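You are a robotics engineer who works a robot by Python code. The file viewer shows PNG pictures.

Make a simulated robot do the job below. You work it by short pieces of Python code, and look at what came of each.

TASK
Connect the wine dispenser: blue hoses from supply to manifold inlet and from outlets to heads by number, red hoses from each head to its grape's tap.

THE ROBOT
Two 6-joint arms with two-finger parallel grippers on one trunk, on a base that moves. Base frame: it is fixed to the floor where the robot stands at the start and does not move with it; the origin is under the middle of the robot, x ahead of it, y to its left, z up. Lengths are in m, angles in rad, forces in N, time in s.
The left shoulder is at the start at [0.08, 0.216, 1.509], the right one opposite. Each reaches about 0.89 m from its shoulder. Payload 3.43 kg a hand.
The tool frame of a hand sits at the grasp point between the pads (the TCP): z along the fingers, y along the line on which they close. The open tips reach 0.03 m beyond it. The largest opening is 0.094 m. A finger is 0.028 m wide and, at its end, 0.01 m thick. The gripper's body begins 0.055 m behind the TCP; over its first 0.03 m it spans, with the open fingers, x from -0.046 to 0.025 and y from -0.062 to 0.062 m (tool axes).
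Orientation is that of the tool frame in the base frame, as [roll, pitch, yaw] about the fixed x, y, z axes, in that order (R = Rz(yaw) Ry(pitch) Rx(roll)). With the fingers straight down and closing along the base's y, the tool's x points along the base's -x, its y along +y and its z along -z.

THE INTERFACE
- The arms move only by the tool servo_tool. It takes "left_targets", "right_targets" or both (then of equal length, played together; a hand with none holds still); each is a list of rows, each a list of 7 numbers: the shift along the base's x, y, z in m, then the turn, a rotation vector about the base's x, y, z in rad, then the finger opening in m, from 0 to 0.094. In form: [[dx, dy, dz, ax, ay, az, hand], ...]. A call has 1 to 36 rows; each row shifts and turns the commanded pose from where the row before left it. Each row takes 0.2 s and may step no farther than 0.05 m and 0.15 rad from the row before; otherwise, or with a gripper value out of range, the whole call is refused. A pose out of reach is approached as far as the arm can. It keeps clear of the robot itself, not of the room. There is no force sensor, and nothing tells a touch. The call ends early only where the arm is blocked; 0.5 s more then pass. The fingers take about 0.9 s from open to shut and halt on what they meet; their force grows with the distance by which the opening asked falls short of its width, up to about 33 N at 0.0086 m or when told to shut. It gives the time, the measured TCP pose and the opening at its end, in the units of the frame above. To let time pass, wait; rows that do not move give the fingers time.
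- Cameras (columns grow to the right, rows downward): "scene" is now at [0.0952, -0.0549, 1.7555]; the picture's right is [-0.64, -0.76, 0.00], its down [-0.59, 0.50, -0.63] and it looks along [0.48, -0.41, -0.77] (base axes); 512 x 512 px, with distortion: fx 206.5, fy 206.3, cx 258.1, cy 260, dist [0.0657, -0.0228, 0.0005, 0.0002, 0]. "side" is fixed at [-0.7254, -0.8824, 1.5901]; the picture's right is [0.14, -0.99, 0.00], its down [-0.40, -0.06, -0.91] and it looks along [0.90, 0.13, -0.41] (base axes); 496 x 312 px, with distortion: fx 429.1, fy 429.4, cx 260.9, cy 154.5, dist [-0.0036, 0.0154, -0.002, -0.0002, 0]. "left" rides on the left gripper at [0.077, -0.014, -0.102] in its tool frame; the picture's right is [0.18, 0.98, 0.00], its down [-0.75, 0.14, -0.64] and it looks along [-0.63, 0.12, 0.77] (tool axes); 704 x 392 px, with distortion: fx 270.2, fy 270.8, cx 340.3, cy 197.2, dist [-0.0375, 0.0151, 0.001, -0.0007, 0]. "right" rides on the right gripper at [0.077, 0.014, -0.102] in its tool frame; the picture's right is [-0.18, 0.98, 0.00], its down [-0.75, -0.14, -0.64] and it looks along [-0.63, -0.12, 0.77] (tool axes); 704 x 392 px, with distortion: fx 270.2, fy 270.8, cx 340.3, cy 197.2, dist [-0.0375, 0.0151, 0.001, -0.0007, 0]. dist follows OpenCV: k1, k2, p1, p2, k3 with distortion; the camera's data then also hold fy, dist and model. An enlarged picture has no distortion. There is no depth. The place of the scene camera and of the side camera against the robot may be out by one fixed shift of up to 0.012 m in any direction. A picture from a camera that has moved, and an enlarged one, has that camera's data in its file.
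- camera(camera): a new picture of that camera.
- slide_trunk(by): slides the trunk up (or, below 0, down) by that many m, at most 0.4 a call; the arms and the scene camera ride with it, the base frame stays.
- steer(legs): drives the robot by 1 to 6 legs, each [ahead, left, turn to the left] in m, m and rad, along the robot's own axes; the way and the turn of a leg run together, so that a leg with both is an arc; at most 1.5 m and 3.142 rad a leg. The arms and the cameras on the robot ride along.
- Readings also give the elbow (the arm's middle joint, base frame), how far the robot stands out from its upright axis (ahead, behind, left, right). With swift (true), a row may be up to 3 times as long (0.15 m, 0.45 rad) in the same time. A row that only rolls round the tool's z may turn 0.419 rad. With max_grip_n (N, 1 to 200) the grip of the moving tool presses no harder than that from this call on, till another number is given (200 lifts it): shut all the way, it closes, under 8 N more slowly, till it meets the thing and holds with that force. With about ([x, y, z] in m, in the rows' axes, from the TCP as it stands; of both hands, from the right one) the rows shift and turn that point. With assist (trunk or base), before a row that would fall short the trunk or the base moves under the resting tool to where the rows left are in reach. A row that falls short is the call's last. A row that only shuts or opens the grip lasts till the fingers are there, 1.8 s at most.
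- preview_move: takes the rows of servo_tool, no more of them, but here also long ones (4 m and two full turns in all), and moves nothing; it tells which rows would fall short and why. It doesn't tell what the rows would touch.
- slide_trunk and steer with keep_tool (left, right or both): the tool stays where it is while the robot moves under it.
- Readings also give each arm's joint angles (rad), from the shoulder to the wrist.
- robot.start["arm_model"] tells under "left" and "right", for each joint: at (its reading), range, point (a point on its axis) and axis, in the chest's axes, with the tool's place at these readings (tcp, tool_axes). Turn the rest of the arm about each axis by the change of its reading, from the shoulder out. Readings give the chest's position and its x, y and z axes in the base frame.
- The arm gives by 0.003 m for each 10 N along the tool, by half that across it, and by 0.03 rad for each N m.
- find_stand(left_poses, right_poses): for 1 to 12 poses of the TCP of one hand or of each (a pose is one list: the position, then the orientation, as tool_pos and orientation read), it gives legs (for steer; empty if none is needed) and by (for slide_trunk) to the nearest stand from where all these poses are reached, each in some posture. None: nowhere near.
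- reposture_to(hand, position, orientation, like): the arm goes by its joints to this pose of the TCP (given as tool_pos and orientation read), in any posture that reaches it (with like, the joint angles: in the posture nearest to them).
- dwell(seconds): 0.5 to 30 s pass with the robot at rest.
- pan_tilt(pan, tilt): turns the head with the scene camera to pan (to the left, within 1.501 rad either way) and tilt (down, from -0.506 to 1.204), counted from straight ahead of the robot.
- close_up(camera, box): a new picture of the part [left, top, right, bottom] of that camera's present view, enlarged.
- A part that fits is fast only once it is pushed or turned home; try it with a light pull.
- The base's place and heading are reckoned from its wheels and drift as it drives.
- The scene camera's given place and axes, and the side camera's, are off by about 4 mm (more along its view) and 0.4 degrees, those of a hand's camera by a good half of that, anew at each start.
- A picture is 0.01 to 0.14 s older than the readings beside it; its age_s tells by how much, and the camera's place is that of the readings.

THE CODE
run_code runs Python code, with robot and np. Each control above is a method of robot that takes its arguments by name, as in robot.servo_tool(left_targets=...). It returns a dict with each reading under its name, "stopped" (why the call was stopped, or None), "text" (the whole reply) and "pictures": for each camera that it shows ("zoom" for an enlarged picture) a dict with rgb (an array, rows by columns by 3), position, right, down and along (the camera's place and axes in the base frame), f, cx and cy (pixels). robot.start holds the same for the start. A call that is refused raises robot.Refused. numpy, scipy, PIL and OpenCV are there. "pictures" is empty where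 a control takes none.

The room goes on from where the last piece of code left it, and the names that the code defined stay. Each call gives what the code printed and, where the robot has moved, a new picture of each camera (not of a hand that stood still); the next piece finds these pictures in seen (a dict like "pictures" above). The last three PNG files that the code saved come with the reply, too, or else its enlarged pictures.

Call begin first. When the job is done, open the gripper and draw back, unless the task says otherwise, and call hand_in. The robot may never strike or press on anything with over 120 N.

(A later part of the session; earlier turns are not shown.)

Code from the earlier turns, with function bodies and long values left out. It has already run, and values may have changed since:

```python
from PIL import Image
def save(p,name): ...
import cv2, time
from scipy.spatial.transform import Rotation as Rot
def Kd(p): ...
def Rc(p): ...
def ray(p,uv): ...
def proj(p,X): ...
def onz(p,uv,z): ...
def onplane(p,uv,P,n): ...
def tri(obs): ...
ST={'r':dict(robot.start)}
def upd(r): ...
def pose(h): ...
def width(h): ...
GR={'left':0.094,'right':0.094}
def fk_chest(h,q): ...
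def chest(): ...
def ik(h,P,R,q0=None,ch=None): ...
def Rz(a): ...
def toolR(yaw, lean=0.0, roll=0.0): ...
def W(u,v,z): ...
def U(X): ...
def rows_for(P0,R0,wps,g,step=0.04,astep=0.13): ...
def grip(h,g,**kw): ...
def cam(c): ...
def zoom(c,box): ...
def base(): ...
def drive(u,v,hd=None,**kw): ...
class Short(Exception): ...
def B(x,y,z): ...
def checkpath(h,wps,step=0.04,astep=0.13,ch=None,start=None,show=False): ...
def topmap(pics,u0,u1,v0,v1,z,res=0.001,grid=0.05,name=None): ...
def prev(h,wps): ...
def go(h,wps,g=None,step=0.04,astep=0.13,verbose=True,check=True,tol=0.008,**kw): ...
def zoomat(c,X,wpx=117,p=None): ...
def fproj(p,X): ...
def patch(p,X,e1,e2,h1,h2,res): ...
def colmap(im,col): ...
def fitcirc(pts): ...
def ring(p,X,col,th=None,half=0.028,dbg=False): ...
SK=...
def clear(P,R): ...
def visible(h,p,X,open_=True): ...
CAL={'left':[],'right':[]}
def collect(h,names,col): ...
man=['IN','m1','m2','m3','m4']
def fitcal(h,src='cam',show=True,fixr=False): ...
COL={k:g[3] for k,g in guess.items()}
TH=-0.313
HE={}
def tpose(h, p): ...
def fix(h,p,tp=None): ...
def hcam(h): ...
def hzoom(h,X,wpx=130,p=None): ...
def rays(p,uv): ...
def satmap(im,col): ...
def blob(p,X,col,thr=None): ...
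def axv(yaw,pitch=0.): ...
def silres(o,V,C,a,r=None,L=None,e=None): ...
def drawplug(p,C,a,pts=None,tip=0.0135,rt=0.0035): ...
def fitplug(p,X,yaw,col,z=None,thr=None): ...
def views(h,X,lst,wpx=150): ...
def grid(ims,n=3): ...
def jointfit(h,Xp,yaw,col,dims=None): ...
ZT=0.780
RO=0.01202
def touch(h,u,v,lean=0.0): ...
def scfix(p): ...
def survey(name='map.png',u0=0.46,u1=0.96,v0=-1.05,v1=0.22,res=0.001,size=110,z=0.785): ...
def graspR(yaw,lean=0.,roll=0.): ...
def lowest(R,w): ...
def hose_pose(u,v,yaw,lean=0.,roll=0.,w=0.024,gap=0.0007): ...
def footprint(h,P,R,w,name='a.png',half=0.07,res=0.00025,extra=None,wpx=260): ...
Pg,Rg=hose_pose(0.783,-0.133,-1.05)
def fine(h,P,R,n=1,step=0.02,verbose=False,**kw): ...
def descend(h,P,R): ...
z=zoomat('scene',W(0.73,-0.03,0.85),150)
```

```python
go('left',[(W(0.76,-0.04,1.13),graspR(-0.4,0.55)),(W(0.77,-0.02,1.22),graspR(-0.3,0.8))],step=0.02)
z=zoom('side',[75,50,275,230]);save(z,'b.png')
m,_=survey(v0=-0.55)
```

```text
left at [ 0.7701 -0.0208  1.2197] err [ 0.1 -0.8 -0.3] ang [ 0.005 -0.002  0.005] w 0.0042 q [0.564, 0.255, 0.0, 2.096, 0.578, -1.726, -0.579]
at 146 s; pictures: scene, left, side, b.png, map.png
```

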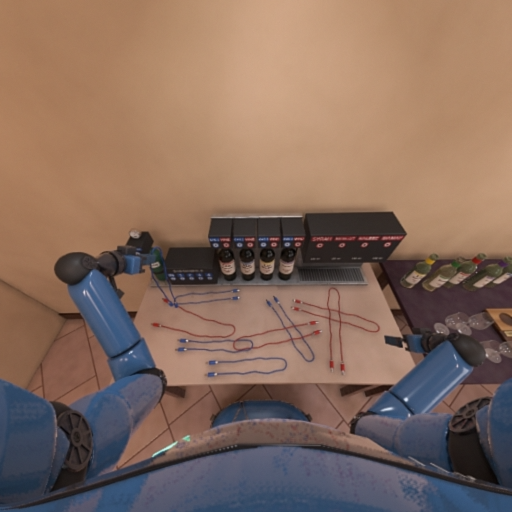

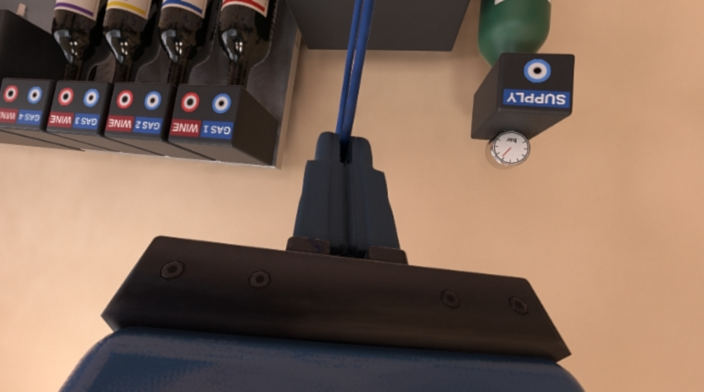

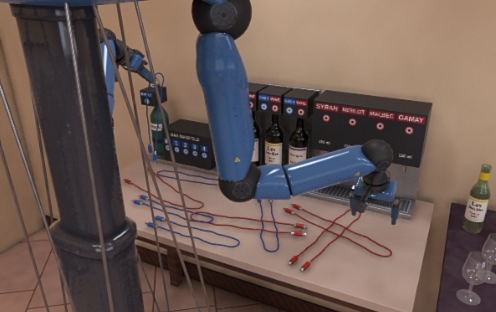

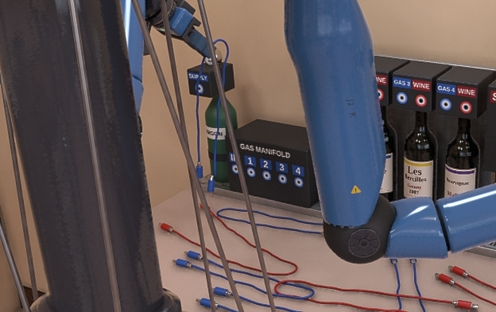

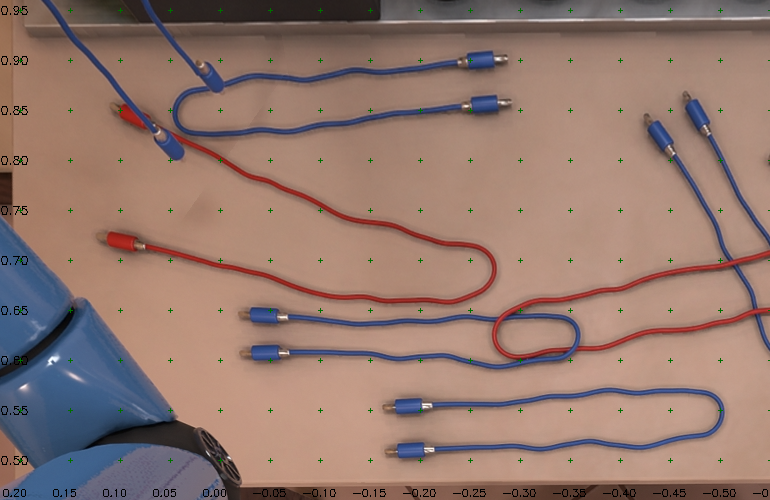

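```python
go('left',[(W(0.72,0.12,1.25),graspR(0.0,0.9))],step=0.015,astep=0.05)
Pg,Rg=hose_pose(0.692,-0.274,0.0)
go('right',[(W(0.66,-0.7,0.97),graspR(0,0.2)),(W(0.68,-0.4,0.93),graspR(0,0.1)),(Pg+[0,0,0.06],Rg)],g=0.026)
footprint('right',Pg,Rg,0.026);
path=[(W(0.70,-0.26,0.9),graspR(0.1,0,-0.1)),(W(0.72,-0.26,1.02),graspR(0.7,0,-0.45)),(W(0.74,-0.28,1.15),graspR(1.4,0,-0.8)),(W(0.74,-0.3,1.28),graspR(1.6,0,-1.1)),(W(0.72,-0.65,1.28),graspR(1.3,0,-1.1)),(W(0.59,-0.94,1.27),graspR(1.0,0,-1.1)),(W(0.68,-0.87,1.14),graspR(1.4,0,-0.8)),(W(0.78,-0.8,0.99),graspR(1.8,0,-0.5)),(W(0.84,-0.75,0.83),graspR(2.1,0,-0.3))]
w,qs=checkpath('right',path,0.1,0.4);print(w);print(qs.round(2))
print(prev('right',path))
```

```text
left at [0.7185 0.1216 1.2497] err [-1.5  1.6 -0.3] ang [-0.005 -0.     0.004] w 0.0042 q [0.881, 0.307, 0.0, 2.07, 0.654, -1.672, -0.56]
right at [ 0.6935 -0.2772  0.8735] err [ 1.5 -3.2  2.8] ang [ 0.004 -0.009 -0.004] w 0.026 q [-0.719, 0.557, 0.0, 0.668, 0.002, -1.218, 0.721]
0.014605863889941952
[[-0.76  0.67  0.    0.56 -0.08 -1.29  0.69]
 [-0.82  0.61  0.    0.83 -0.26 -1.54  0.44]
 [-0.87  0.59  0.    1.03 -0.45 -1.69  0.13]
 [-0.9   0.45  0.    1.4  -0.62 -1.69 -0.27]
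 [-0.89  0.35  0.    1.7  -0.68 -1.58 -0.68]
 [-0.9   0.32  0.    1.89 -0.73 -1.54 -0.84]
 [-0.89  0.31  0.    2.05 -0.74 -1.48 -1.01]
 [-0.76  0.18  0.    2.24 -0.7  -1.51 -1.08]
 [-0.59  0.07  0.    2.4  -0.62 -1.5  -1.15]
 [-0.35 -0.02  0.    2.5  -0.48 -1.46 -1.25]
 [-0.05 -0.06  0.    2.55 -0.29 -1.41 -1.38]
 [ 0.22 -0.13  0.    2.57 -0.12 -1.34 -1.49]
 [ 0.55 -0.14  0.    2.57  0.13 -1.32 -1.66]
 [ 0.83 -0.11  0.    2.56  0.3  -1.39 -1.78]
 [ 1.06 -0.02  0.    2.46  0.44 -1.41 -1.88]
 [ 0.93 -0.04  0.    2.32  0.44 -1.43 -2.  ]
 [ 0.79  0.    0.    2.13  0.44 -1.45 -2.09]
 [ 0.64  0.07  0.    1.86  0.38 -1.41 -2.21]
 [ 0.51  0.21  0.    1.5   0.34 -1.34 -2.32]
 [ 0.42  0.35  0.    1.08  0.3  -1.16 -2.46]
 [ 0.33  0.7   0.    0.22  0.33 -0.71 -2.66]]
right hand would fall short: row 6, 7, 9 (row 6: joint 3 at its end (1 is at the shoulder); short by 0.302 m and 0.297 rad; the last pose is in reach with the trunk moved by -0.15 m; with assist the robot looks for a place from which the rows are in reach)
at 158 s; pictures: scene, right, left, side, a.png
```

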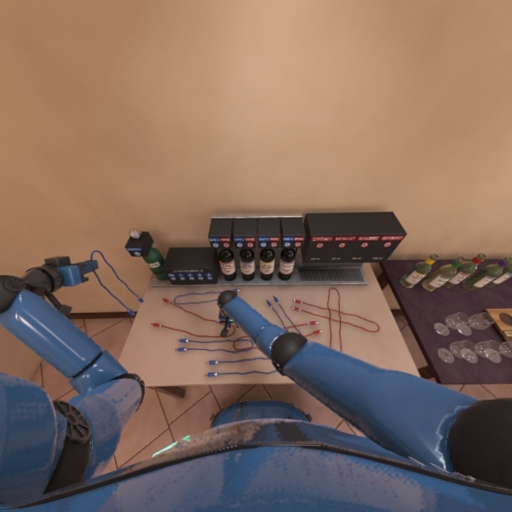

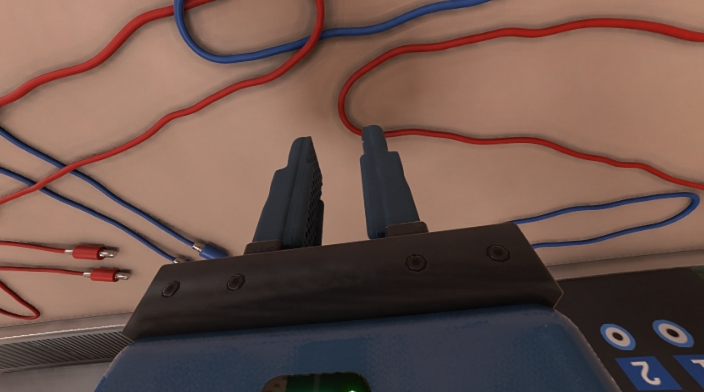

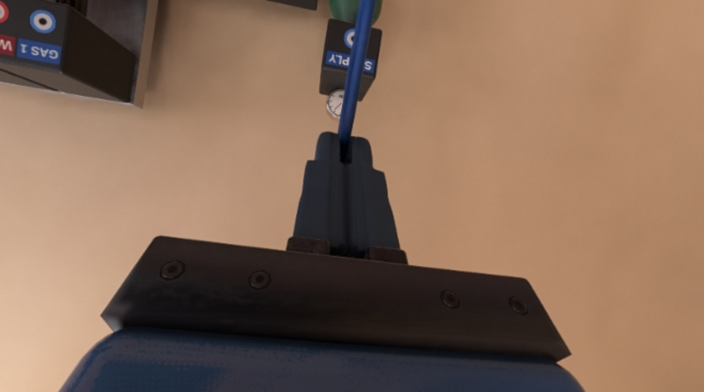

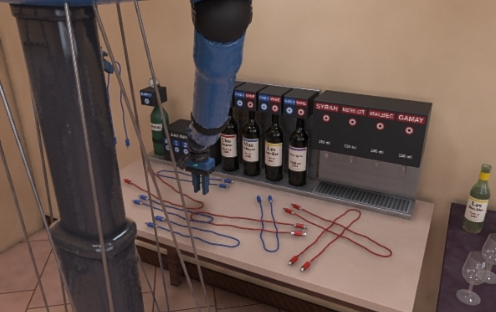

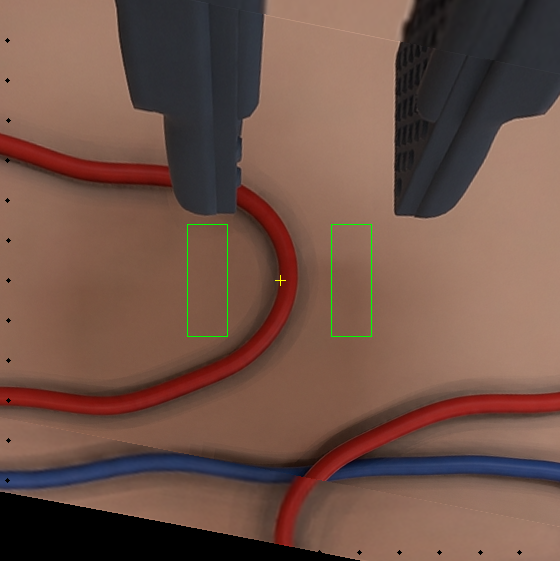

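```python
descend('right',Pg,Rg)
grip('right',0.0,max_grip_n=15);print(width('right'))
go('right',[(Pg+[0,0,0.03],Rg),(W(0.71,-0.26,0.9),graspR(0.1,0,-0.1)),(W(0.74,-0.24,1.02),graspR(0.7,0,-0.45)),(W(0.76,-0.24,1.15),graspR(1.4,0,-0.8)),(W(0.78,-0.26,1.28),graspR(1.6,0,-1.05))],step=0.02,astep=0.1)
path=[(W(0.80,-0.65,1.29),graspR(1.3,0,-0.95)),(W(0.62,-0.96,1.28),graspR(0.9,0,-0.95)),(W(0.69,-0.88,1.14),graspR(1.4,0,-0.7)),(W(0.77,-0.8,0.99),graspR(1.8,0,-0.45)),(W(0.81,-0.73,0.83),graspR(2.1,0,-0.3))]
print(prev('right',path))
z=zoom('side',[75,30,335,250]);save(z,'b.png')
```

```text
clock: 161.9
left_tool_pos: [0.7198, -0.1062, 1.2513]
left_orientation: [-3.134, 0.903, 2.836]
left_gripper_width: 0.0042
left_joint angles: [0.881, 0.305, 0.0, 2.07, 0.654, -1.67, -0.562]
left_elbow: [0.3591, -0.1893, 1.1736]
right_tool_pos: [0.5704, -0.4736, 0.8478]
right_orientation: [3.141, -0.002, 2.823]
right_gripper_width: 0.026
right_joint angles: [-0.726, 0.723, 0.0, 0.257, 0.0, -0.981, 0.728]
right_elbow: [0.3508, -0.5721, 1.2619]
right hand out of reach, approached as far as the arm can: row 2 (row 2: the arm is stretched; short by 0.01 m and 0.0 rad)
right joints allow a turn about the tool's z of: [2.269, -3.665]
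trunk travel left (down, up): [-0.84, 0.0]
robot x, y, heading: [0.0966, -0.4453, -0.316]
stands out: [0.522, 0.365, 0.57, 0.379]
chest position: [0.0946, -0.4475, 1.5079]
chest axes: [[0.9506, -0.3103, 0.0002], [0.3103, 0.9506, 0.0003], [-0.0003, -0.0003, 1.0]]
head pan, tilt: [0.002, 0.901]
Traceback (most recent call last):
  File "code30", line 2, in <module>
    descend('right',Pg,Rg)
    ~~~~~~~^^^^^^^^^^^^^^^
  File "code26", line 12, in descend
    fine(h,P+[0,0,0.012],R);return fine(h,P,R,verbose=True)
    ~~~~^^^^^^^^^^^^^^^^^^^
  File "code26", line 7, in fine
    if r.get('stopped') or 'out of reach' in r['text']: print(r['text']);raise Short('fine')
                                                                         ^^^^^^^^^^^^^^^^^^^
Short: fine
at 162 s; pictures: scene, right, side
```

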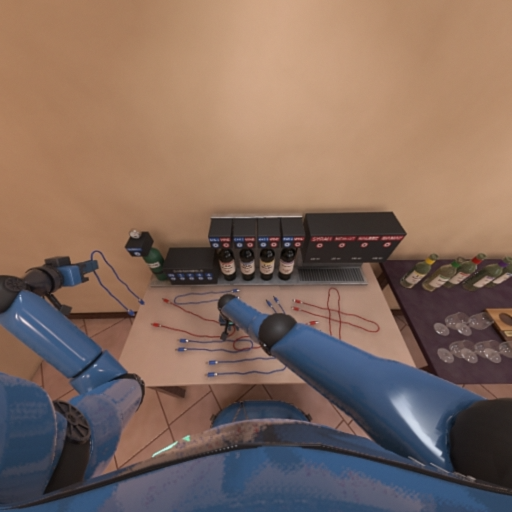

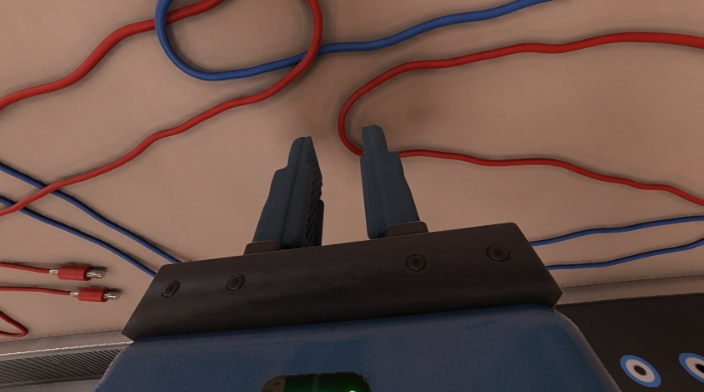

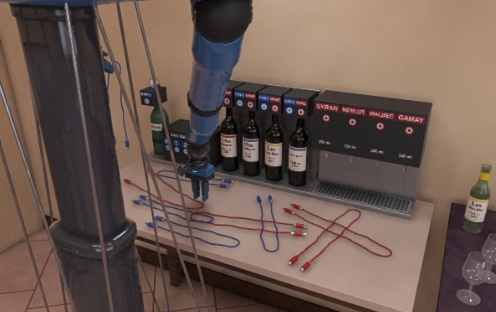

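```python
def trunk(z,keep='both'):
    d=z-ST['r']['chest position'][2]
    if abs(d)<0.01: return
    r=upd(robot.slide_trunk(by=float(d),**({'keep_tool':keep} if keep else {})))
    print('chest',ST['r']['chest position'][2],U(pose('left')[0]),U(pose('right')[0]))
go('right',[(Pg+[0,0,0.08],Rg)],tol=0.015)
trunk(1.44)
go('right',[(Pg+[0,0,0.04],Rg)])
def descend(h,P,R):
    t=prev(h,[(P,R)])
    if t: raise Short(t)
    fine(h,P+[0,0,0.012],R);return fine(h,P,R,verbose=True)
descend('right',Pg,Rg)
grip('right',0.0,max_grip_n=15);print(width('right'))
go('right',[(Pg+[0,0,0.03],Rg),(W(0.71,-0.26,0.9),graspR(0.1,0,-0.1))],step=0.02,astep=0.1)
trunk(1.509)
go('right',[(W(0.74,-0.24,1.02),graspR(0.7,0,-0.45)),(W(0.76,-0.24,1.15),graspR(1.4,0,-0.8)),(W(0.78,-0.26,1.28),graspR(1.6,0,-1.05))],step=0.02,astep=0.1)
path=[(W(0.80,-0.65,1.29),graspR(1.3,0,-0.95)),(W(0.62,-0.96,1.28),graspR(0.9,0,-0.95)),(W(0.69,-0.88,1.14),graspR(1.4,0,-0.7)),(W(0.77,-0.8,0.99),graspR(1.8,0,-0.45)),(W(0.81,-0.73,0.83),graspR(2.1,0,-0.3))]
print(prev('right',path))
z=zoom('side',[75,30,335,250]);save(z,'b.png')
```

```text
right at [ 0.6936 -0.2742  0.8914] err [ 1.6 -0.2  0.7] ang [-0.     0.001  0.004] w 0.026 q [-0.721, 0.538, 0.0, 0.764, 0.002, -1.304, 0.714]
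chest 1.4429 [0.7182 0.1212 1.2512] [ 0.6926 -0.2743  0.8907]
right at [ 0.6939 -0.2734  0.8517] err [1.9 0.6 1. ] ang [-0.004 -0.002 -0.007] w 0.026 q [-0.723, 0.492, 0.0, 0.927, -0.005, -1.417, 0.728]
fine err [ 0.7  0.1 -0.3] [-0.001  0.005  0.003]
0.0043
right at [ 0.7112 -0.2592  0.9004] err [1.2 0.8 0.4] ang [-0.001  0.    -0.006] w 0.0043 q [-0.752, 0.593, 0.0, 0.918, -0.08, -1.571, 0.656]
chest 1.5076 [0.7196 0.1204 1.2494] [ 0.7095 -0.2601  0.899 ]
right at [ 0.7814 -0.2599  1.2823] err [1.4 0.1 2.3] ang [-0.006 -0.002  0.001] w 0.0043 q [-0.869, 0.461, 0.0, 1.838, -0.707, -1.466, -0.981]
None
at 184 s; pictures: scene, right, side, b.png
```

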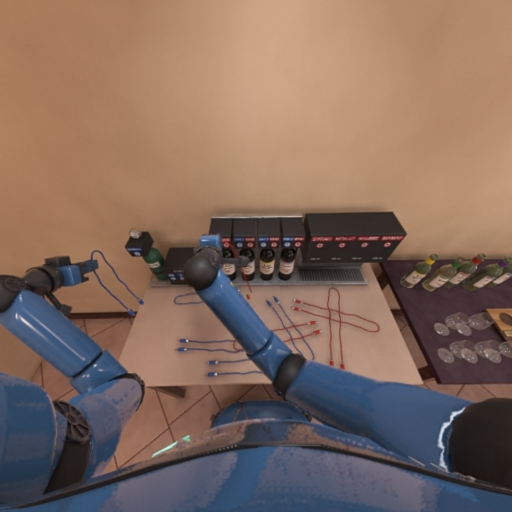

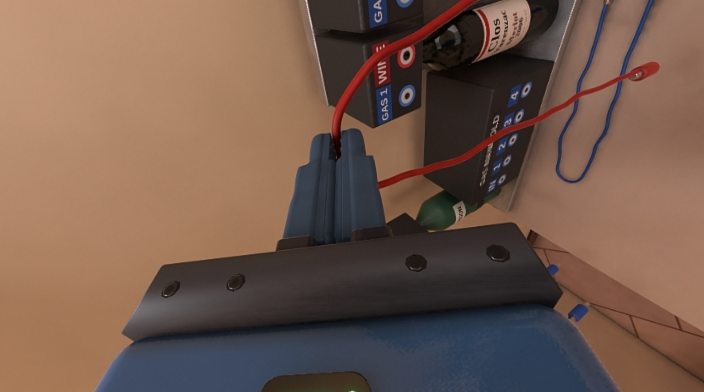

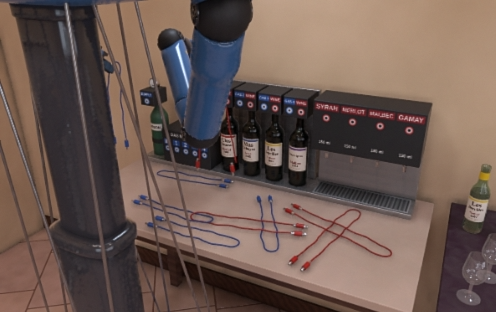

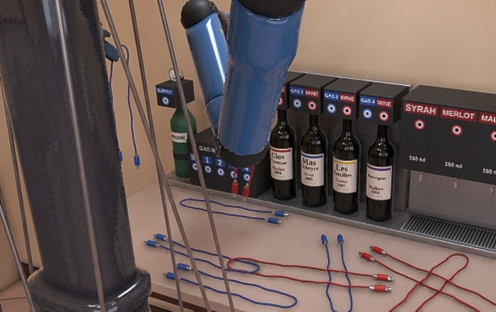

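```python
go('right',[(W(0.79,-0.65,1.29),graspR(1.3,0,-0.95)),(W(0.66,-0.89,1.27),graspR(1.1,0,-0.95))],step=0.025,astep=0.1)
upd(robot.dwell(seconds=2))
zs=zoom('side',[260,60,496,300]);save(zs,'b.png')
zc=zoomat('scene',W(0.65,-0.9,0.9),150);save(zc,'c.png')
```

```text
right at [ 0.661  -0.8895  1.2687] err [ 1.   0.5 -1.3] ang [0.002 0.001 0.003] w 0.0043 q [0.782, 0.098, 0.0, 2.424, 0.255, -1.597, -1.751]
at 196 s; pictures: scene, right, side, b.png, c.png
```

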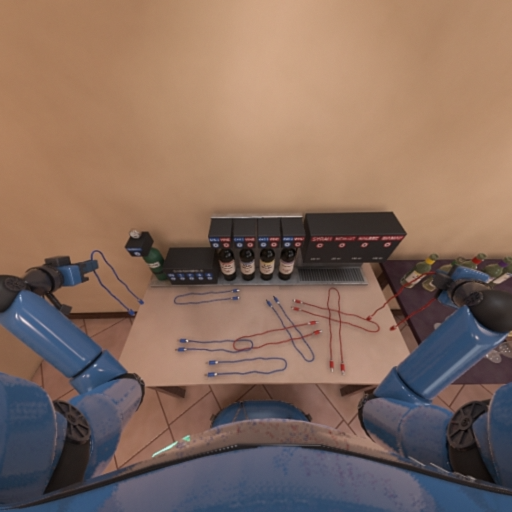

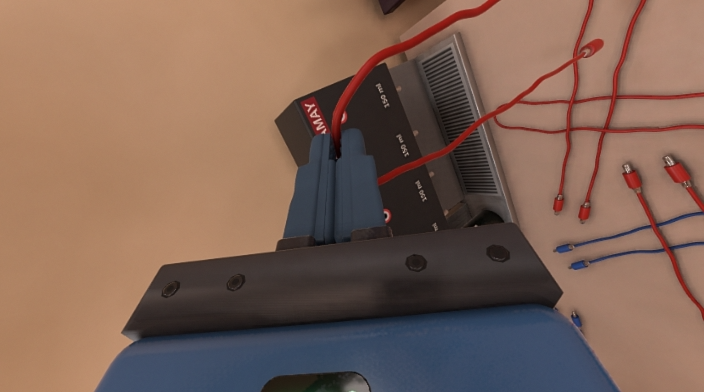

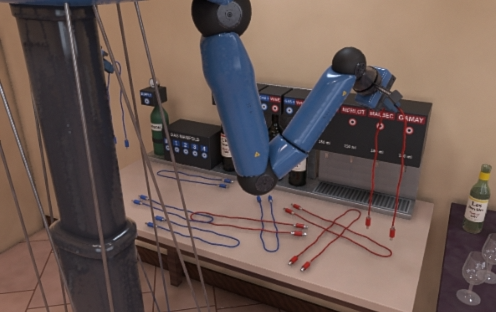

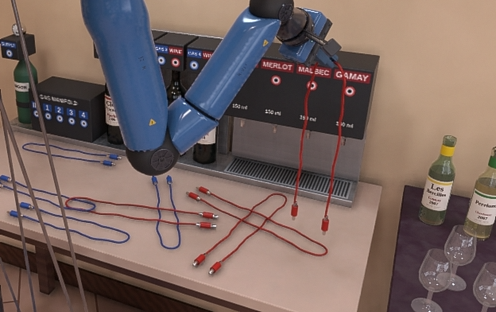

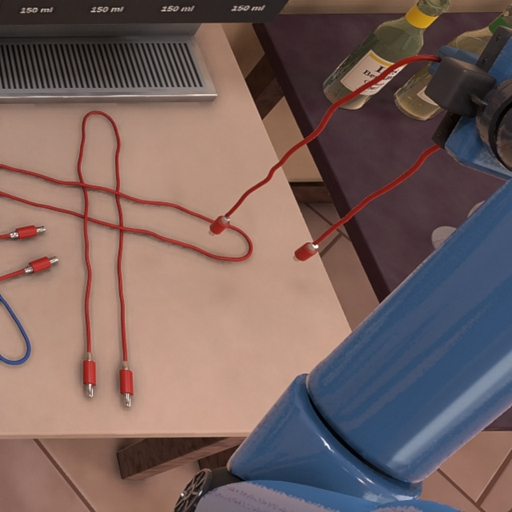

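```python
for a,b in(((295,211),(219,226)),((325,224),(305,252))):
    X,e=tri([(zs,a),(scfix(zc),b)]);print(U(X),e)
path=[(W(0.62,-0.90,1.215),graspR(1.6,0,-0.85))]
print(prev('right',path))
go('right',path,step=0.012,astep=0.06)
go('right',[(W(0.65,-0.89,1.17),graspR(1.65,0,-0.8)),(W(0.70,-0.865,1.10),graspR(1.75,0,-0.7))],step=0.012,astep=0.06)
zs=zoom('side',[260,60,496,300]);save(zs,'b.png')
zc=zoomat('scene',W(0.65,-0.88,0.85),150);save(zc,'c.png')
```

```text
[ 0.7    -0.8674  0.8753] [0.0043, 0.0043]
[ 0.6568 -0.9457  0.8928] [0.0007, 0.0007]
None
right at [ 0.6187 -0.9014  1.2152] err [-1.3 -1.4  0.2] ang [ 0.003 -0.    -0.005] w 0.0043 q [1.079, 0.12, 0.0, 2.231, 0.763, -1.799, -2.278]
right at [ 0.701  -0.863   1.0995] err [ 1.   2.  -0.5] ang [-0.001 -0.     0.009] w 0.0043 q [0.808, 0.117, 0.0, 1.901, 0.572, -1.583, -2.433]
at 205 s; pictures: scene, right, side, b.png, c.png
```

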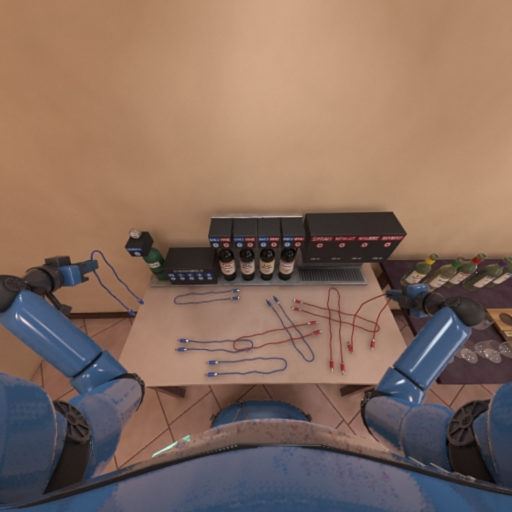

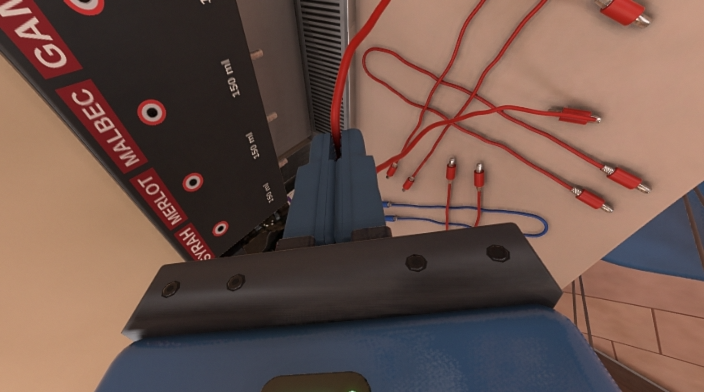

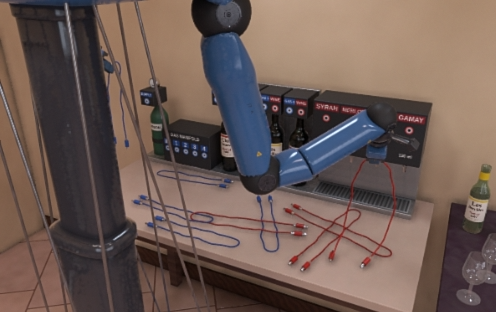

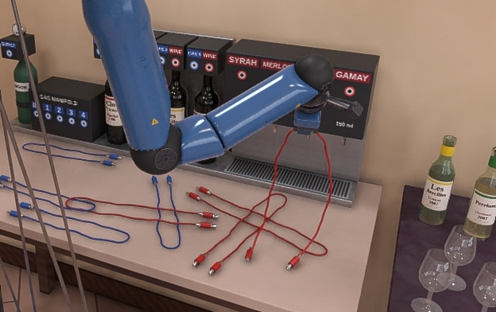

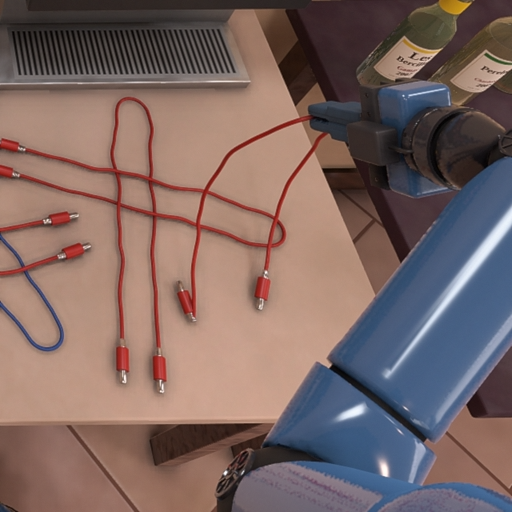

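```python
go('right',[(W(0.79,-0.865,1.07),graspR(1.65,0,-0.7)),(W(0.84,-0.87,0.98),graspR(1.6,0,-0.6))],step=0.012,astep=0.06)
zs=zoom('side',[260,60,496,300]);save(zs,'b.png')
zc=zoomat('scene',W(0.65,-0.86,0.82),150);save(zc,'c.png')
```

```text
right at [ 0.8376 -0.8727  0.9791] err [-2.4 -2.7 -0.9] ang [-0.    -0.002 -0.007] w 0.0043 q [0.564, 0.393, 0.0, 1.176, 0.367, -1.077, -2.251]
at 210 s; pictures: scene, right, side, b.png, c.png
```

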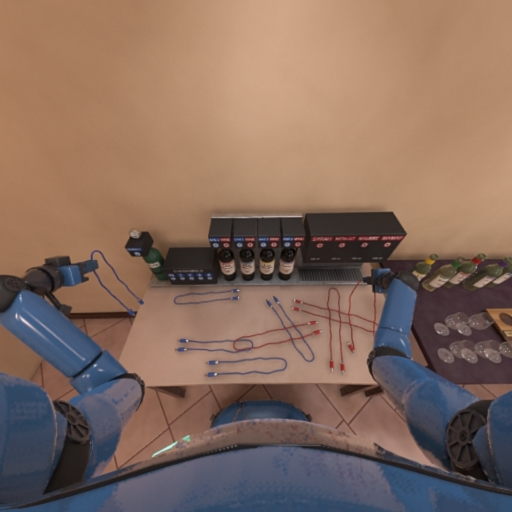

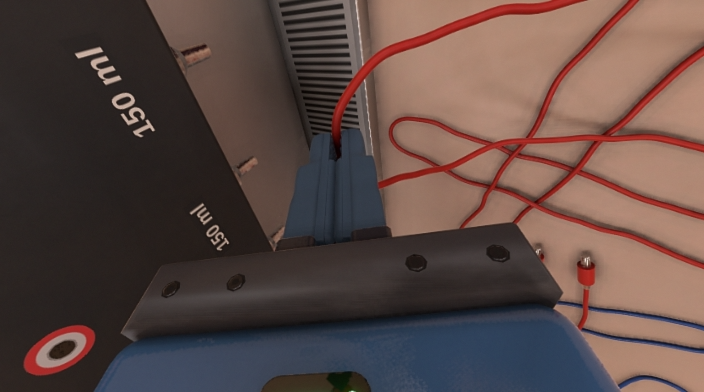

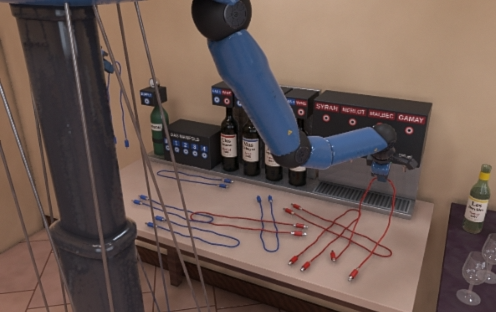

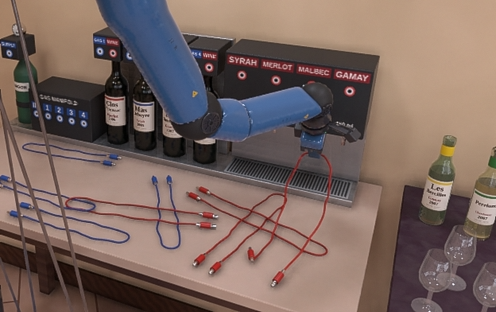

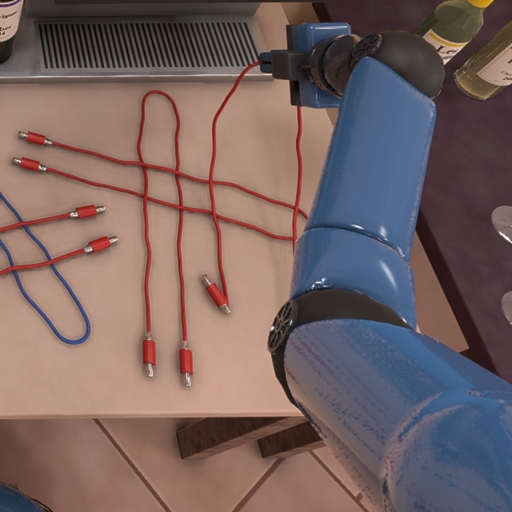

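```python
trunk(1.44)
path=[(W(0.85,-0.79,0.93),graspR(1.8,0,-0.55)),(W(0.875,-0.72,0.86),graspR(1.95,0,-0.5)),(W(0.88,-0.71,0.835),graspR(1.95,0,-0.5))]
print([clear(*w) for w in path])
go('right',path,step=0.012,astep=0.06)
zs=zoom('side',[260,60,496,300]);save(zs,'b.png')
grip('right',0.022)
go('right',[(W(0.85,-0.72,0.90),None),(W(0.72,-0.8,1.0),graspR(1.0,0.2,-0.3)),(W(0.60,-0.93,1.02),graspR(0,0.5))])
m,_=survey()
```

```text
chest 1.4419 [0.719  0.1194 1.251 ] [ 0.8379 -0.8721  0.982 ]
[(np.float64(0.004734899922371749), np.float64(0.09306303060237509)), (np.float64(-0.019457872785300867), np.float64(0.0249069908270364)), (np.float64(-0.02445787278530076), np.float64(-9.300917296362066e-05))]
right at [ 0.8791 -0.7099  0.8339] err [-0.9  0.1 -1.1] ang [ 0.003  0.002 -0.002] w 0.0043 q [0.271, 0.504, 0.0, 0.768, 0.379, -0.899, -2.403]
right at [ 0.6009 -0.9308  1.0205] err [ 0.9 -0.8  0.5] ang [0.    0.002 0.005] w 0.0223 q [1.021, 0.106, 0.0, 1.946, 0.429, -1.761, -0.885]
at 223 s; pictures: scene, right, side, b.png, map.png
```

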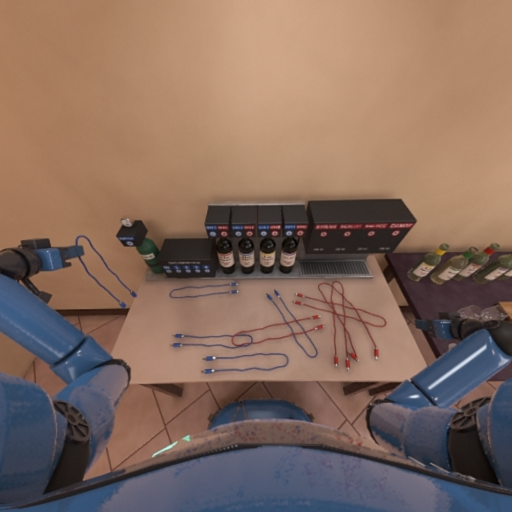

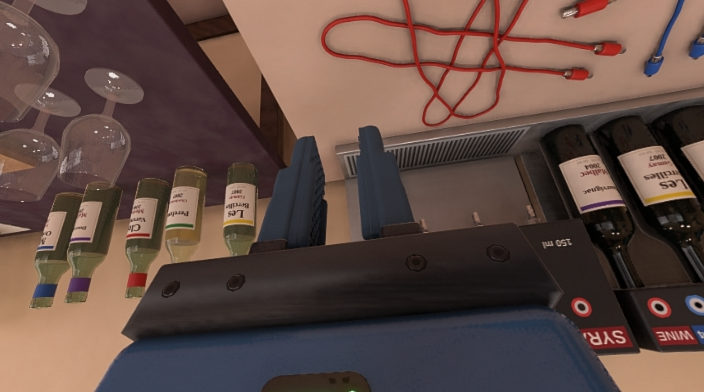

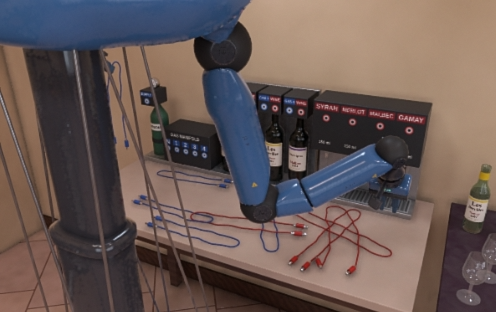

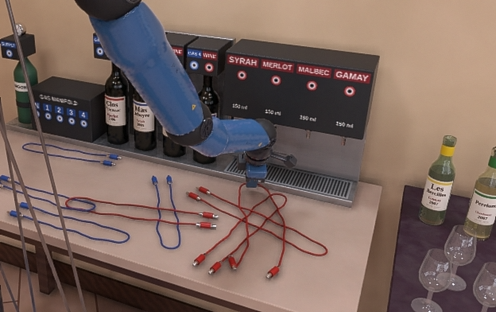

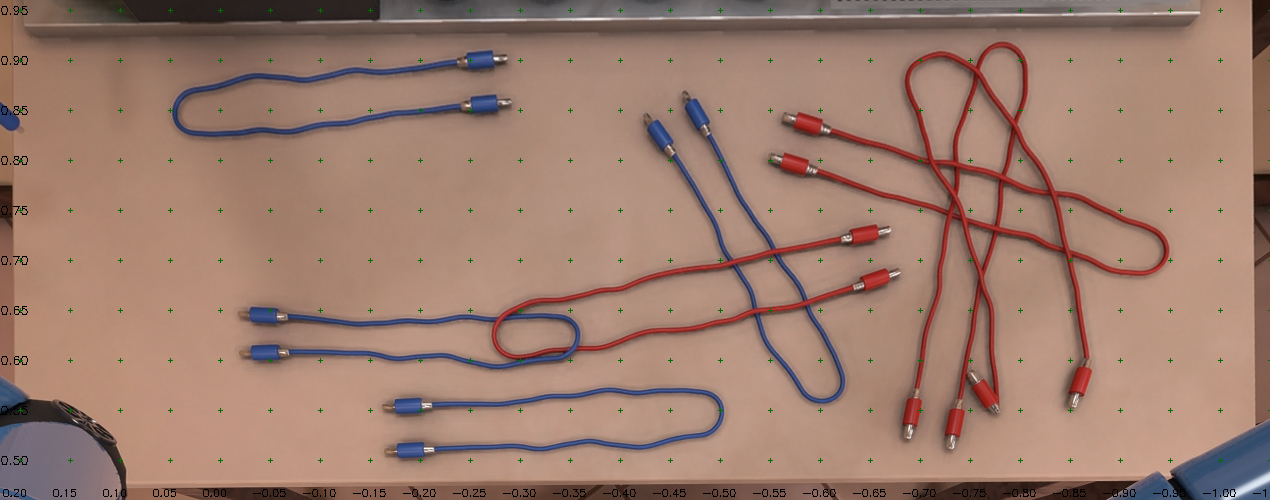

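```python
SK['g3']=W(0.9295,-0.410,1.114)
for d in CAL['right']:
    pass
for k in('g3','w3','g4','w4','Syrah','Merlot'):
    SK[k]=np.mean([d['obs'][k]['o']+(d['obs'][k]['X']-d['obs'][k]['o'])*RO/d['obs'][k]['r'] for d in CAL['right'] if k in d['obs']],0)
for k in man:
    SK[k]=np.mean([d['obs'][k]['o']+(d['obs'][k]['X']-d['obs'][k]['o'])*RO/d['obs'][k]['r'] for d in CAL['left'] if k in d['obs']],0)+W(0.002,0,-0.002)
for i in(1,2):
    SK['g%d'%i]=SK['g3']+W(0,0.0997*(3-i),0);SK['w%d'%i]=SK['w3']+W(0,0.0997*(3-i),0)
SK['Malbec']=SK['Merlot']+W(0,-0.0915,0);SK['Gamay']=SK['Merlot']+W(0,-0.183,0)
print({k:U(SK[k]) for k in SK})
e=[]
for k in('m2','g2','Syrah','Malbec'):
    z=zoomat('side',SK[k],83);o=ring(z,SK[k],COL[k],half=0.03)
    if o: e.append(SK[k]-o['X']);print(k,U(e[-1]),o['n'])
SDO=np.median(e,0)
def sdfix(p):
    q=dict(p);q['position']=p['position']+SDO;return q
trunk(1.509)
go('left',[(W(0.73,-0.1,1.23),graspR(0.0,0.9)),(W(0.73,-0.37,1.22),graspR(0.0,0.9))],step=0.02,astep=0.05)
upd(robot.dwell(seconds=2))
zs=sdfix(zoom('side',[130,30,330,230]));save(zs,'b.png')
zc=scfix(zoomat('scene',W(0.73,-0.37,0.9),150));save(zc,'c.png')
```

```text
{'IN': array([0.9273, 0.0441, 0.8661]), 'm1': array([ 0.9271, -0.001 ,  0.8667]), 'm2': array([ 0.9277, -0.0466,  0.8669]), 'm3': array([ 0.9281, -0.0922,  0.867 ]), 'm4': array([ 0.9277, -0.1374,  0.8667]), 'sup': array([0.9333, 0.1367, 1.0486]), 'Syrah': array([ 0.9302, -0.6464,  1.1055]), 'Merlot': array([ 0.9303, -0.7376,  1.1056]), 'Malbec': array([ 0.9303, -0.8291,  1.1056]), 'Gamay': array([ 0.9303, -0.9206,  1.1056]), 'g1': array([ 0.93  , -0.2106,  1.1137]), 'w1': array([ 0.9296, -0.2542,  1.1141]), 'g2': array([ 0.93  , -0.3103,  1.1137]), 'w2': array([ 0.9296, -0.3539,  1.1141]), 'g3': array([ 0.93  , -0.41  ,  1.1137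]), 'w3': array([ 0.9296, -0.4536,  1.1141]), 'g4': array([ 0.9302, -0.5093,  1.1138]), 'w4': array([ 0.9301, -0.5532,  1.1137])}
m2 [-0.      0.0075  0.0008] 115
g2 [0.     0.0096 0.0062] 23
Syrah [-0.      0.0064  0.0007] 120
Malbec [0.     0.0065 0.0005] 120
chest 1.5072 [0.7195 0.1202 1.2492] [ 0.6011 -0.9311  1.0202]
left at [ 0.7306 -0.3706  1.2213] err [ 0.6 -0.6  1.3] ang [-0.003 -0.001 -0.002] w 0.0042 q [-0.623, 0.094, 0.0, 2.262, -0.475, -1.559, 0.426]
at 234 s; pictures: scene, left, side, b.png, c.png
```

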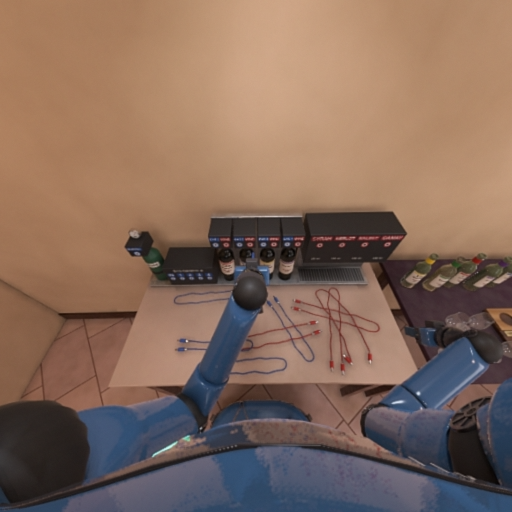

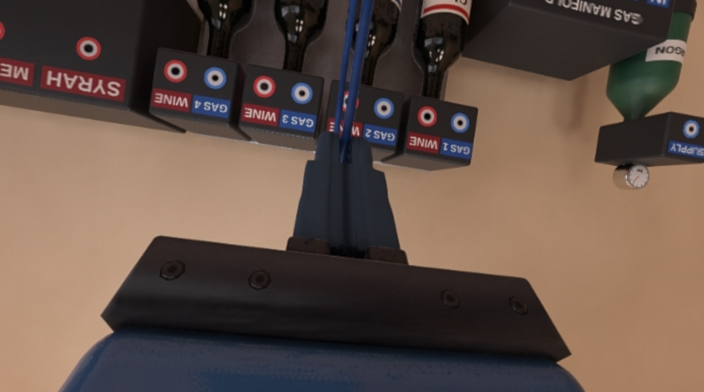

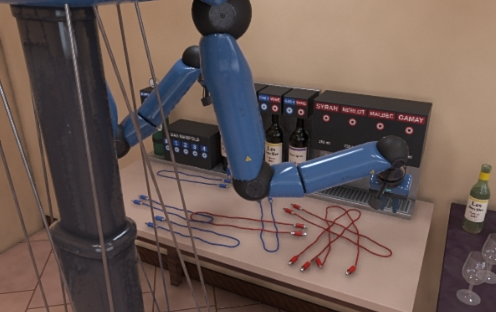

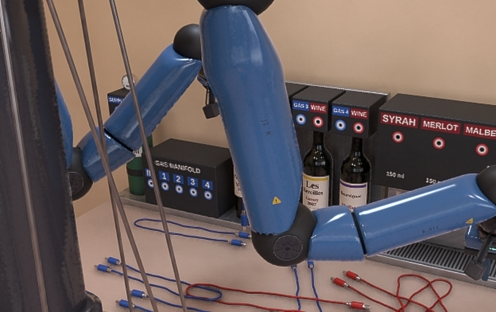

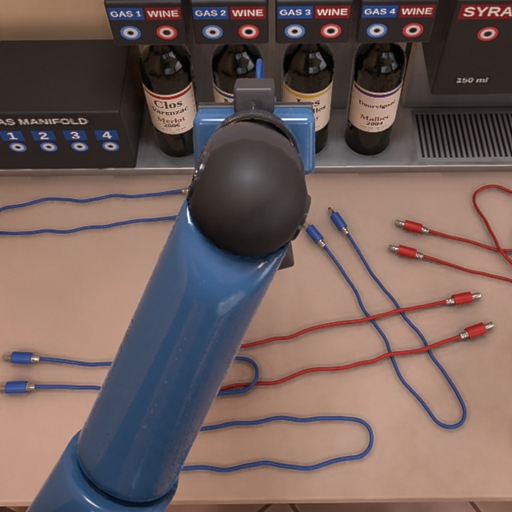

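```python
def lookpose(h,X,dist,yaw,lean,roll=0.,off=0.22):
    R=graspR(yaw,lean,roll);d=R@np.array([-np.sin(off),0,np.cos(off)])
    c=X-dist*d;return c-R@HE[h]['mt'],R
def upright(p): return p['rgb'][::-1,::-1]
Pl,Rl=lookpose('right',W(0.74,-0.37,0.86),0.45,1.15,0.95)
print(U(Pl),clear(Pl,Rl))
go('right',[(W(0.62,-0.8,1.02),graspR(0.5,0.7)),(Pl,Rl)],g=0.094)
pr=hcam('right')
```

```text
[ 0.6365 -0.6376  1.0386] (np.float64(0.21843355745199589), np.float64(0.22670321325659404))
right at [ 0.6383 -0.6365  1.0383] err [ 1.8  1.1 -0.3] ang [ 0.006  0.    -0.004] w 0.0938 q [0.595, -0.113, 0.0, 1.843, 0.97, -1.805, -1.536]
at 240 s; pictures: scene, right, side
```

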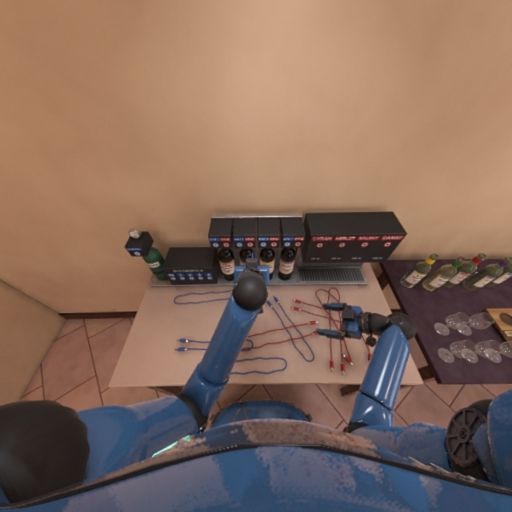

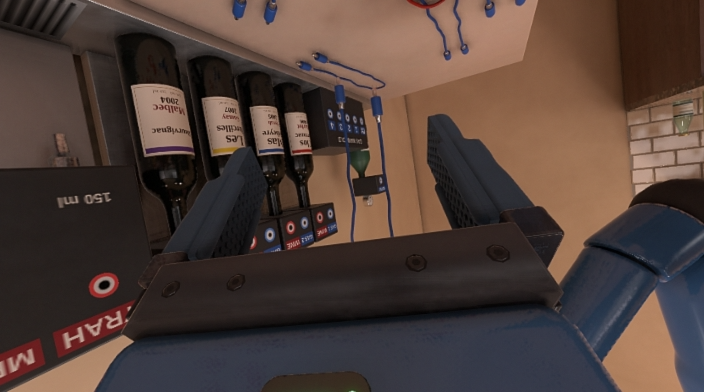

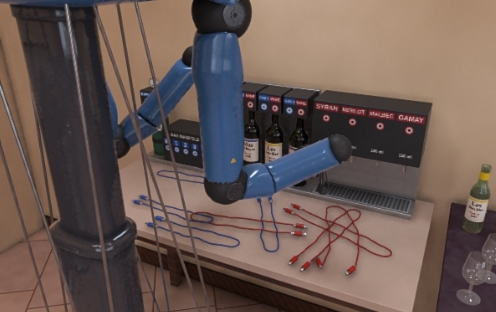

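```python
T=[U(onplane(pr,uv,W(0,-0.37,0),W(0,1,0))) for uv in((337,79),(374,89))];print(T)
zt=np.mean([t[2] for t in T]);um=np.mean([t[0] for t in T]);z0=1.221-(zt-ZT);du=0.752-um;print(z0,du)
u0=0.73+du
path=[(W(u0,-0.38,z0+0.012),graspR(0,0.9)),(W(u0,-0.32,z0-0.012),graspR(0.1,0.85)),(W(u0,-0.24,z0-0.05),graspR(0.3,0.75)),(W(u0,-0.16,z0-0.12),graspR(0.5,0.6))]
go('left',path,step=0.012,astep=0.05)
pr=hcam('right');save(pr,'a.png')
```

```text
[array([ 0.7724, -0.37  ,  0.8825]), array([ 0.7152, -0.37  ,  0.9151])]
1.1021755840329663 0.008176070942572444
left at [ 0.7395 -0.1577  0.9814] err [ 1.3  2.3 -0.8] ang [ 0.003  0.003 -0.001] w 0.0043 q [-0.096, -0.072, 0.0, 1.785, -0.346, -1.222, 0.634]
at 251 s; pictures: scene, left, side, a.png
```

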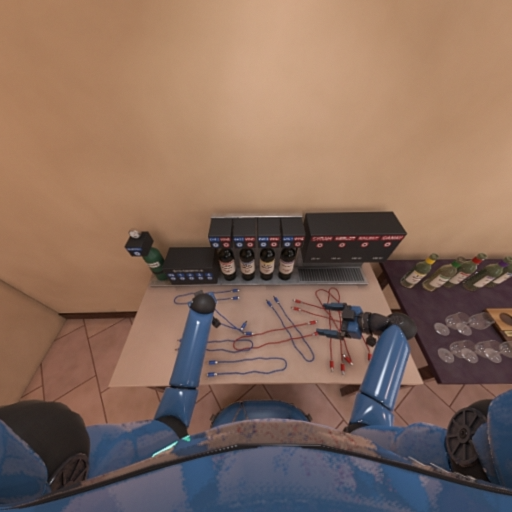

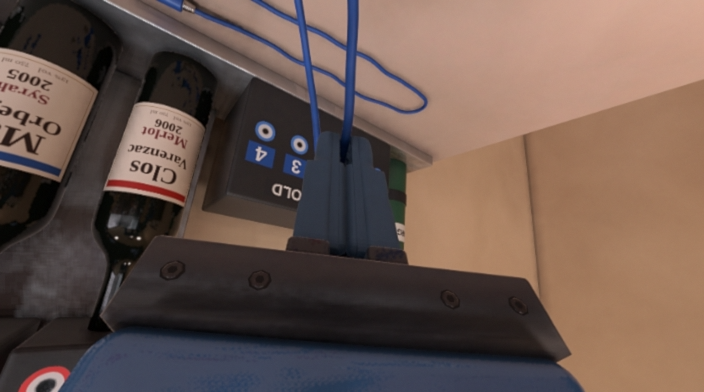

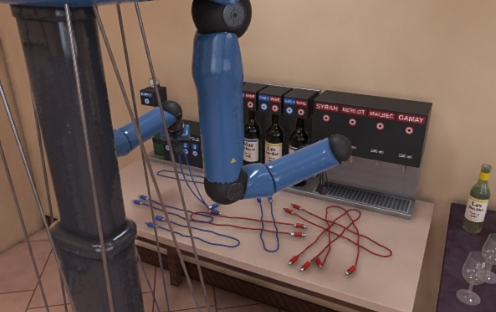

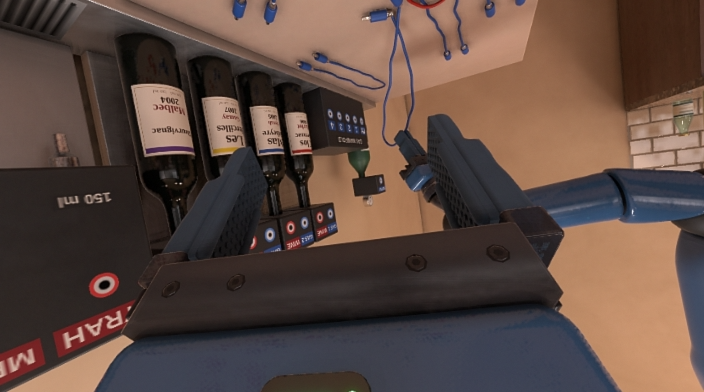

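```python
go('left',[(W(0.76,-0.06,0.93),graspR(0.8,0.5)),(W(0.765,0.03,0.85),graspR(1.0,0.4))],step=0.012,astep=0.05)
m,_=survey(v0=-0.6)
```

```text
left at [0.7633 0.0292 0.8507] err [-1.7 -0.8  0.7] ang [ 0.004 -0.004 -0.001] w 0.0043 q [0.335, 0.304, 0.0, 0.953, -0.305, -0.955, 0.806]
at 256 s; pictures: scene, left, side, map.png
```

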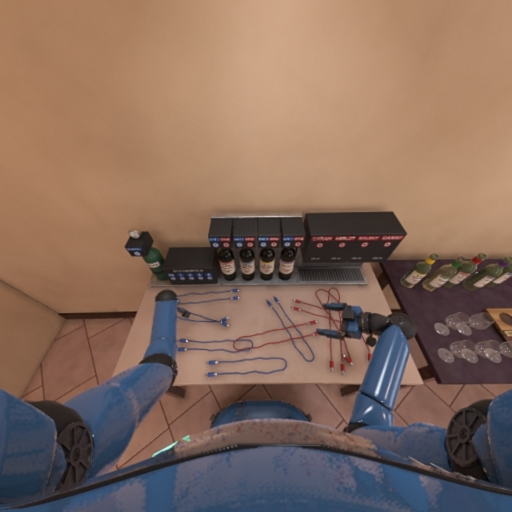

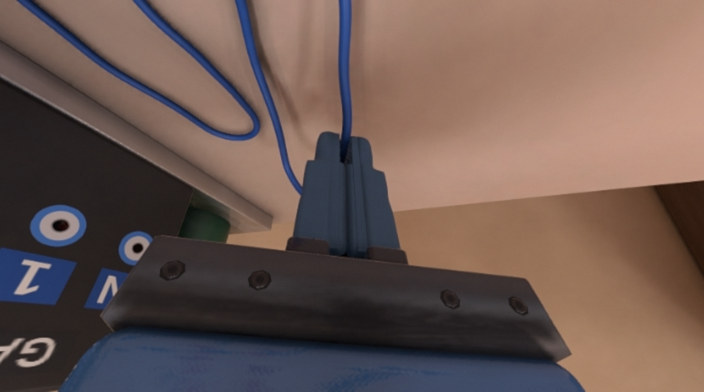

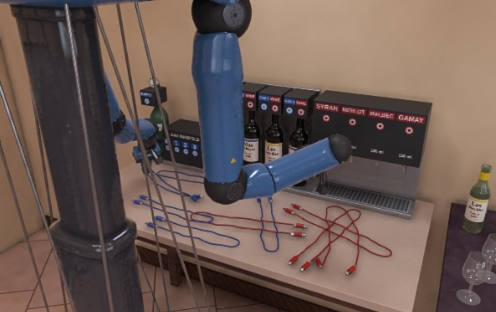

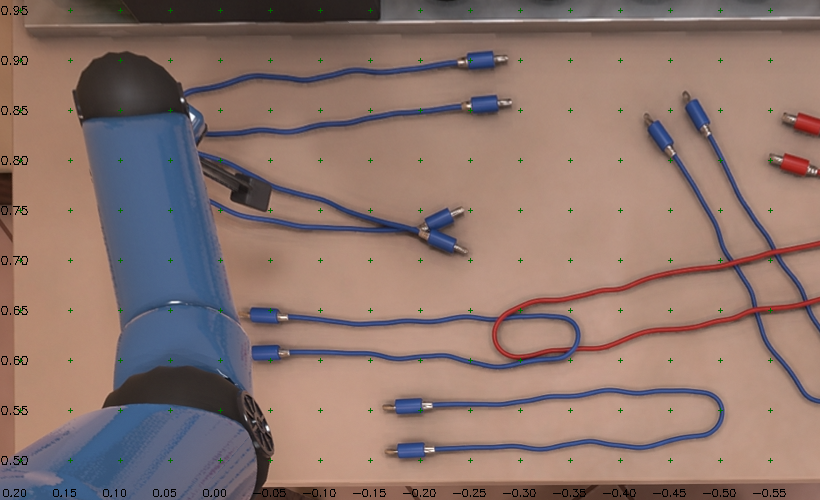

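```python
go('left',[(W(0.755,0.04,0.825),graspR(1.2,0.3))],step=0.012,astep=0.05)
grip('left',0.026)
go('left',[(W(0.75,0.03,0.90),None),(W(0.72,-0.16,0.88),graspR(0.0,0.1))],g=0.03)
def look(h,u,v,half=0.1,name='a.png',res=0.0003,wpx=330):
    X=W(u,v,0.785);p=hcam(h);z=hzoom(h,X,wpx,p)
    im=topmap([p],u-half,u+half,v-half*1.4,v+half*1.4,0.785,res,grid=0);im2=topmap([z],u-half,u+half,v-half*1.4,v+half*1.4,0.785,res,grid=0)
    m=cv2.erode((im2.sum(2)>0).astype(np.uint8),np.ones((5,5)))>0;im[m]=im2[m]
    for a in np.arange(np.ceil((u-half)/.02)*.02,u+half,.02):
        y=int((u+half-a)/res);cv2.putText(im,'%.2f'%a,(0,y+4),0,0.4,(0,0,0),1)
        for b in np.arange(np.ceil((v-half*1.4)/.02)*.02,v+half*1.4,.02):
            x=int((v+half*1.4-b)/res);cv2.drawMarker(im,(x,y),(0,110,0),cv2.MARKER_CROSS,5,1);cv2.putText(im,'%.2f'%b,(x-18,im.shape[0]-4),0,0.4,(0,0,0),1)
    Image.fromarray(im).save(name)
look('left',0.73,-0.16,0.08)
```

```text
left at [0.7549 0.0421 0.8252] err [-0.1  2.1  0.2] ang [-0.004  0.003  0.002] w 0.0043 q [0.377, 0.445, 0.0, 0.665, -0.271, -0.925, 0.97]
left at [ 0.7198 -0.1601  0.8787] err [-0.2 -0.1 -1.3] ang [ 0.    -0.001 -0.002] w 0.0302 q [0.054, 0.117, 0.0, 1.356, 0.005, -1.374, -0.054]
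at 261 s; pictures: scene, left, side, a.png
```

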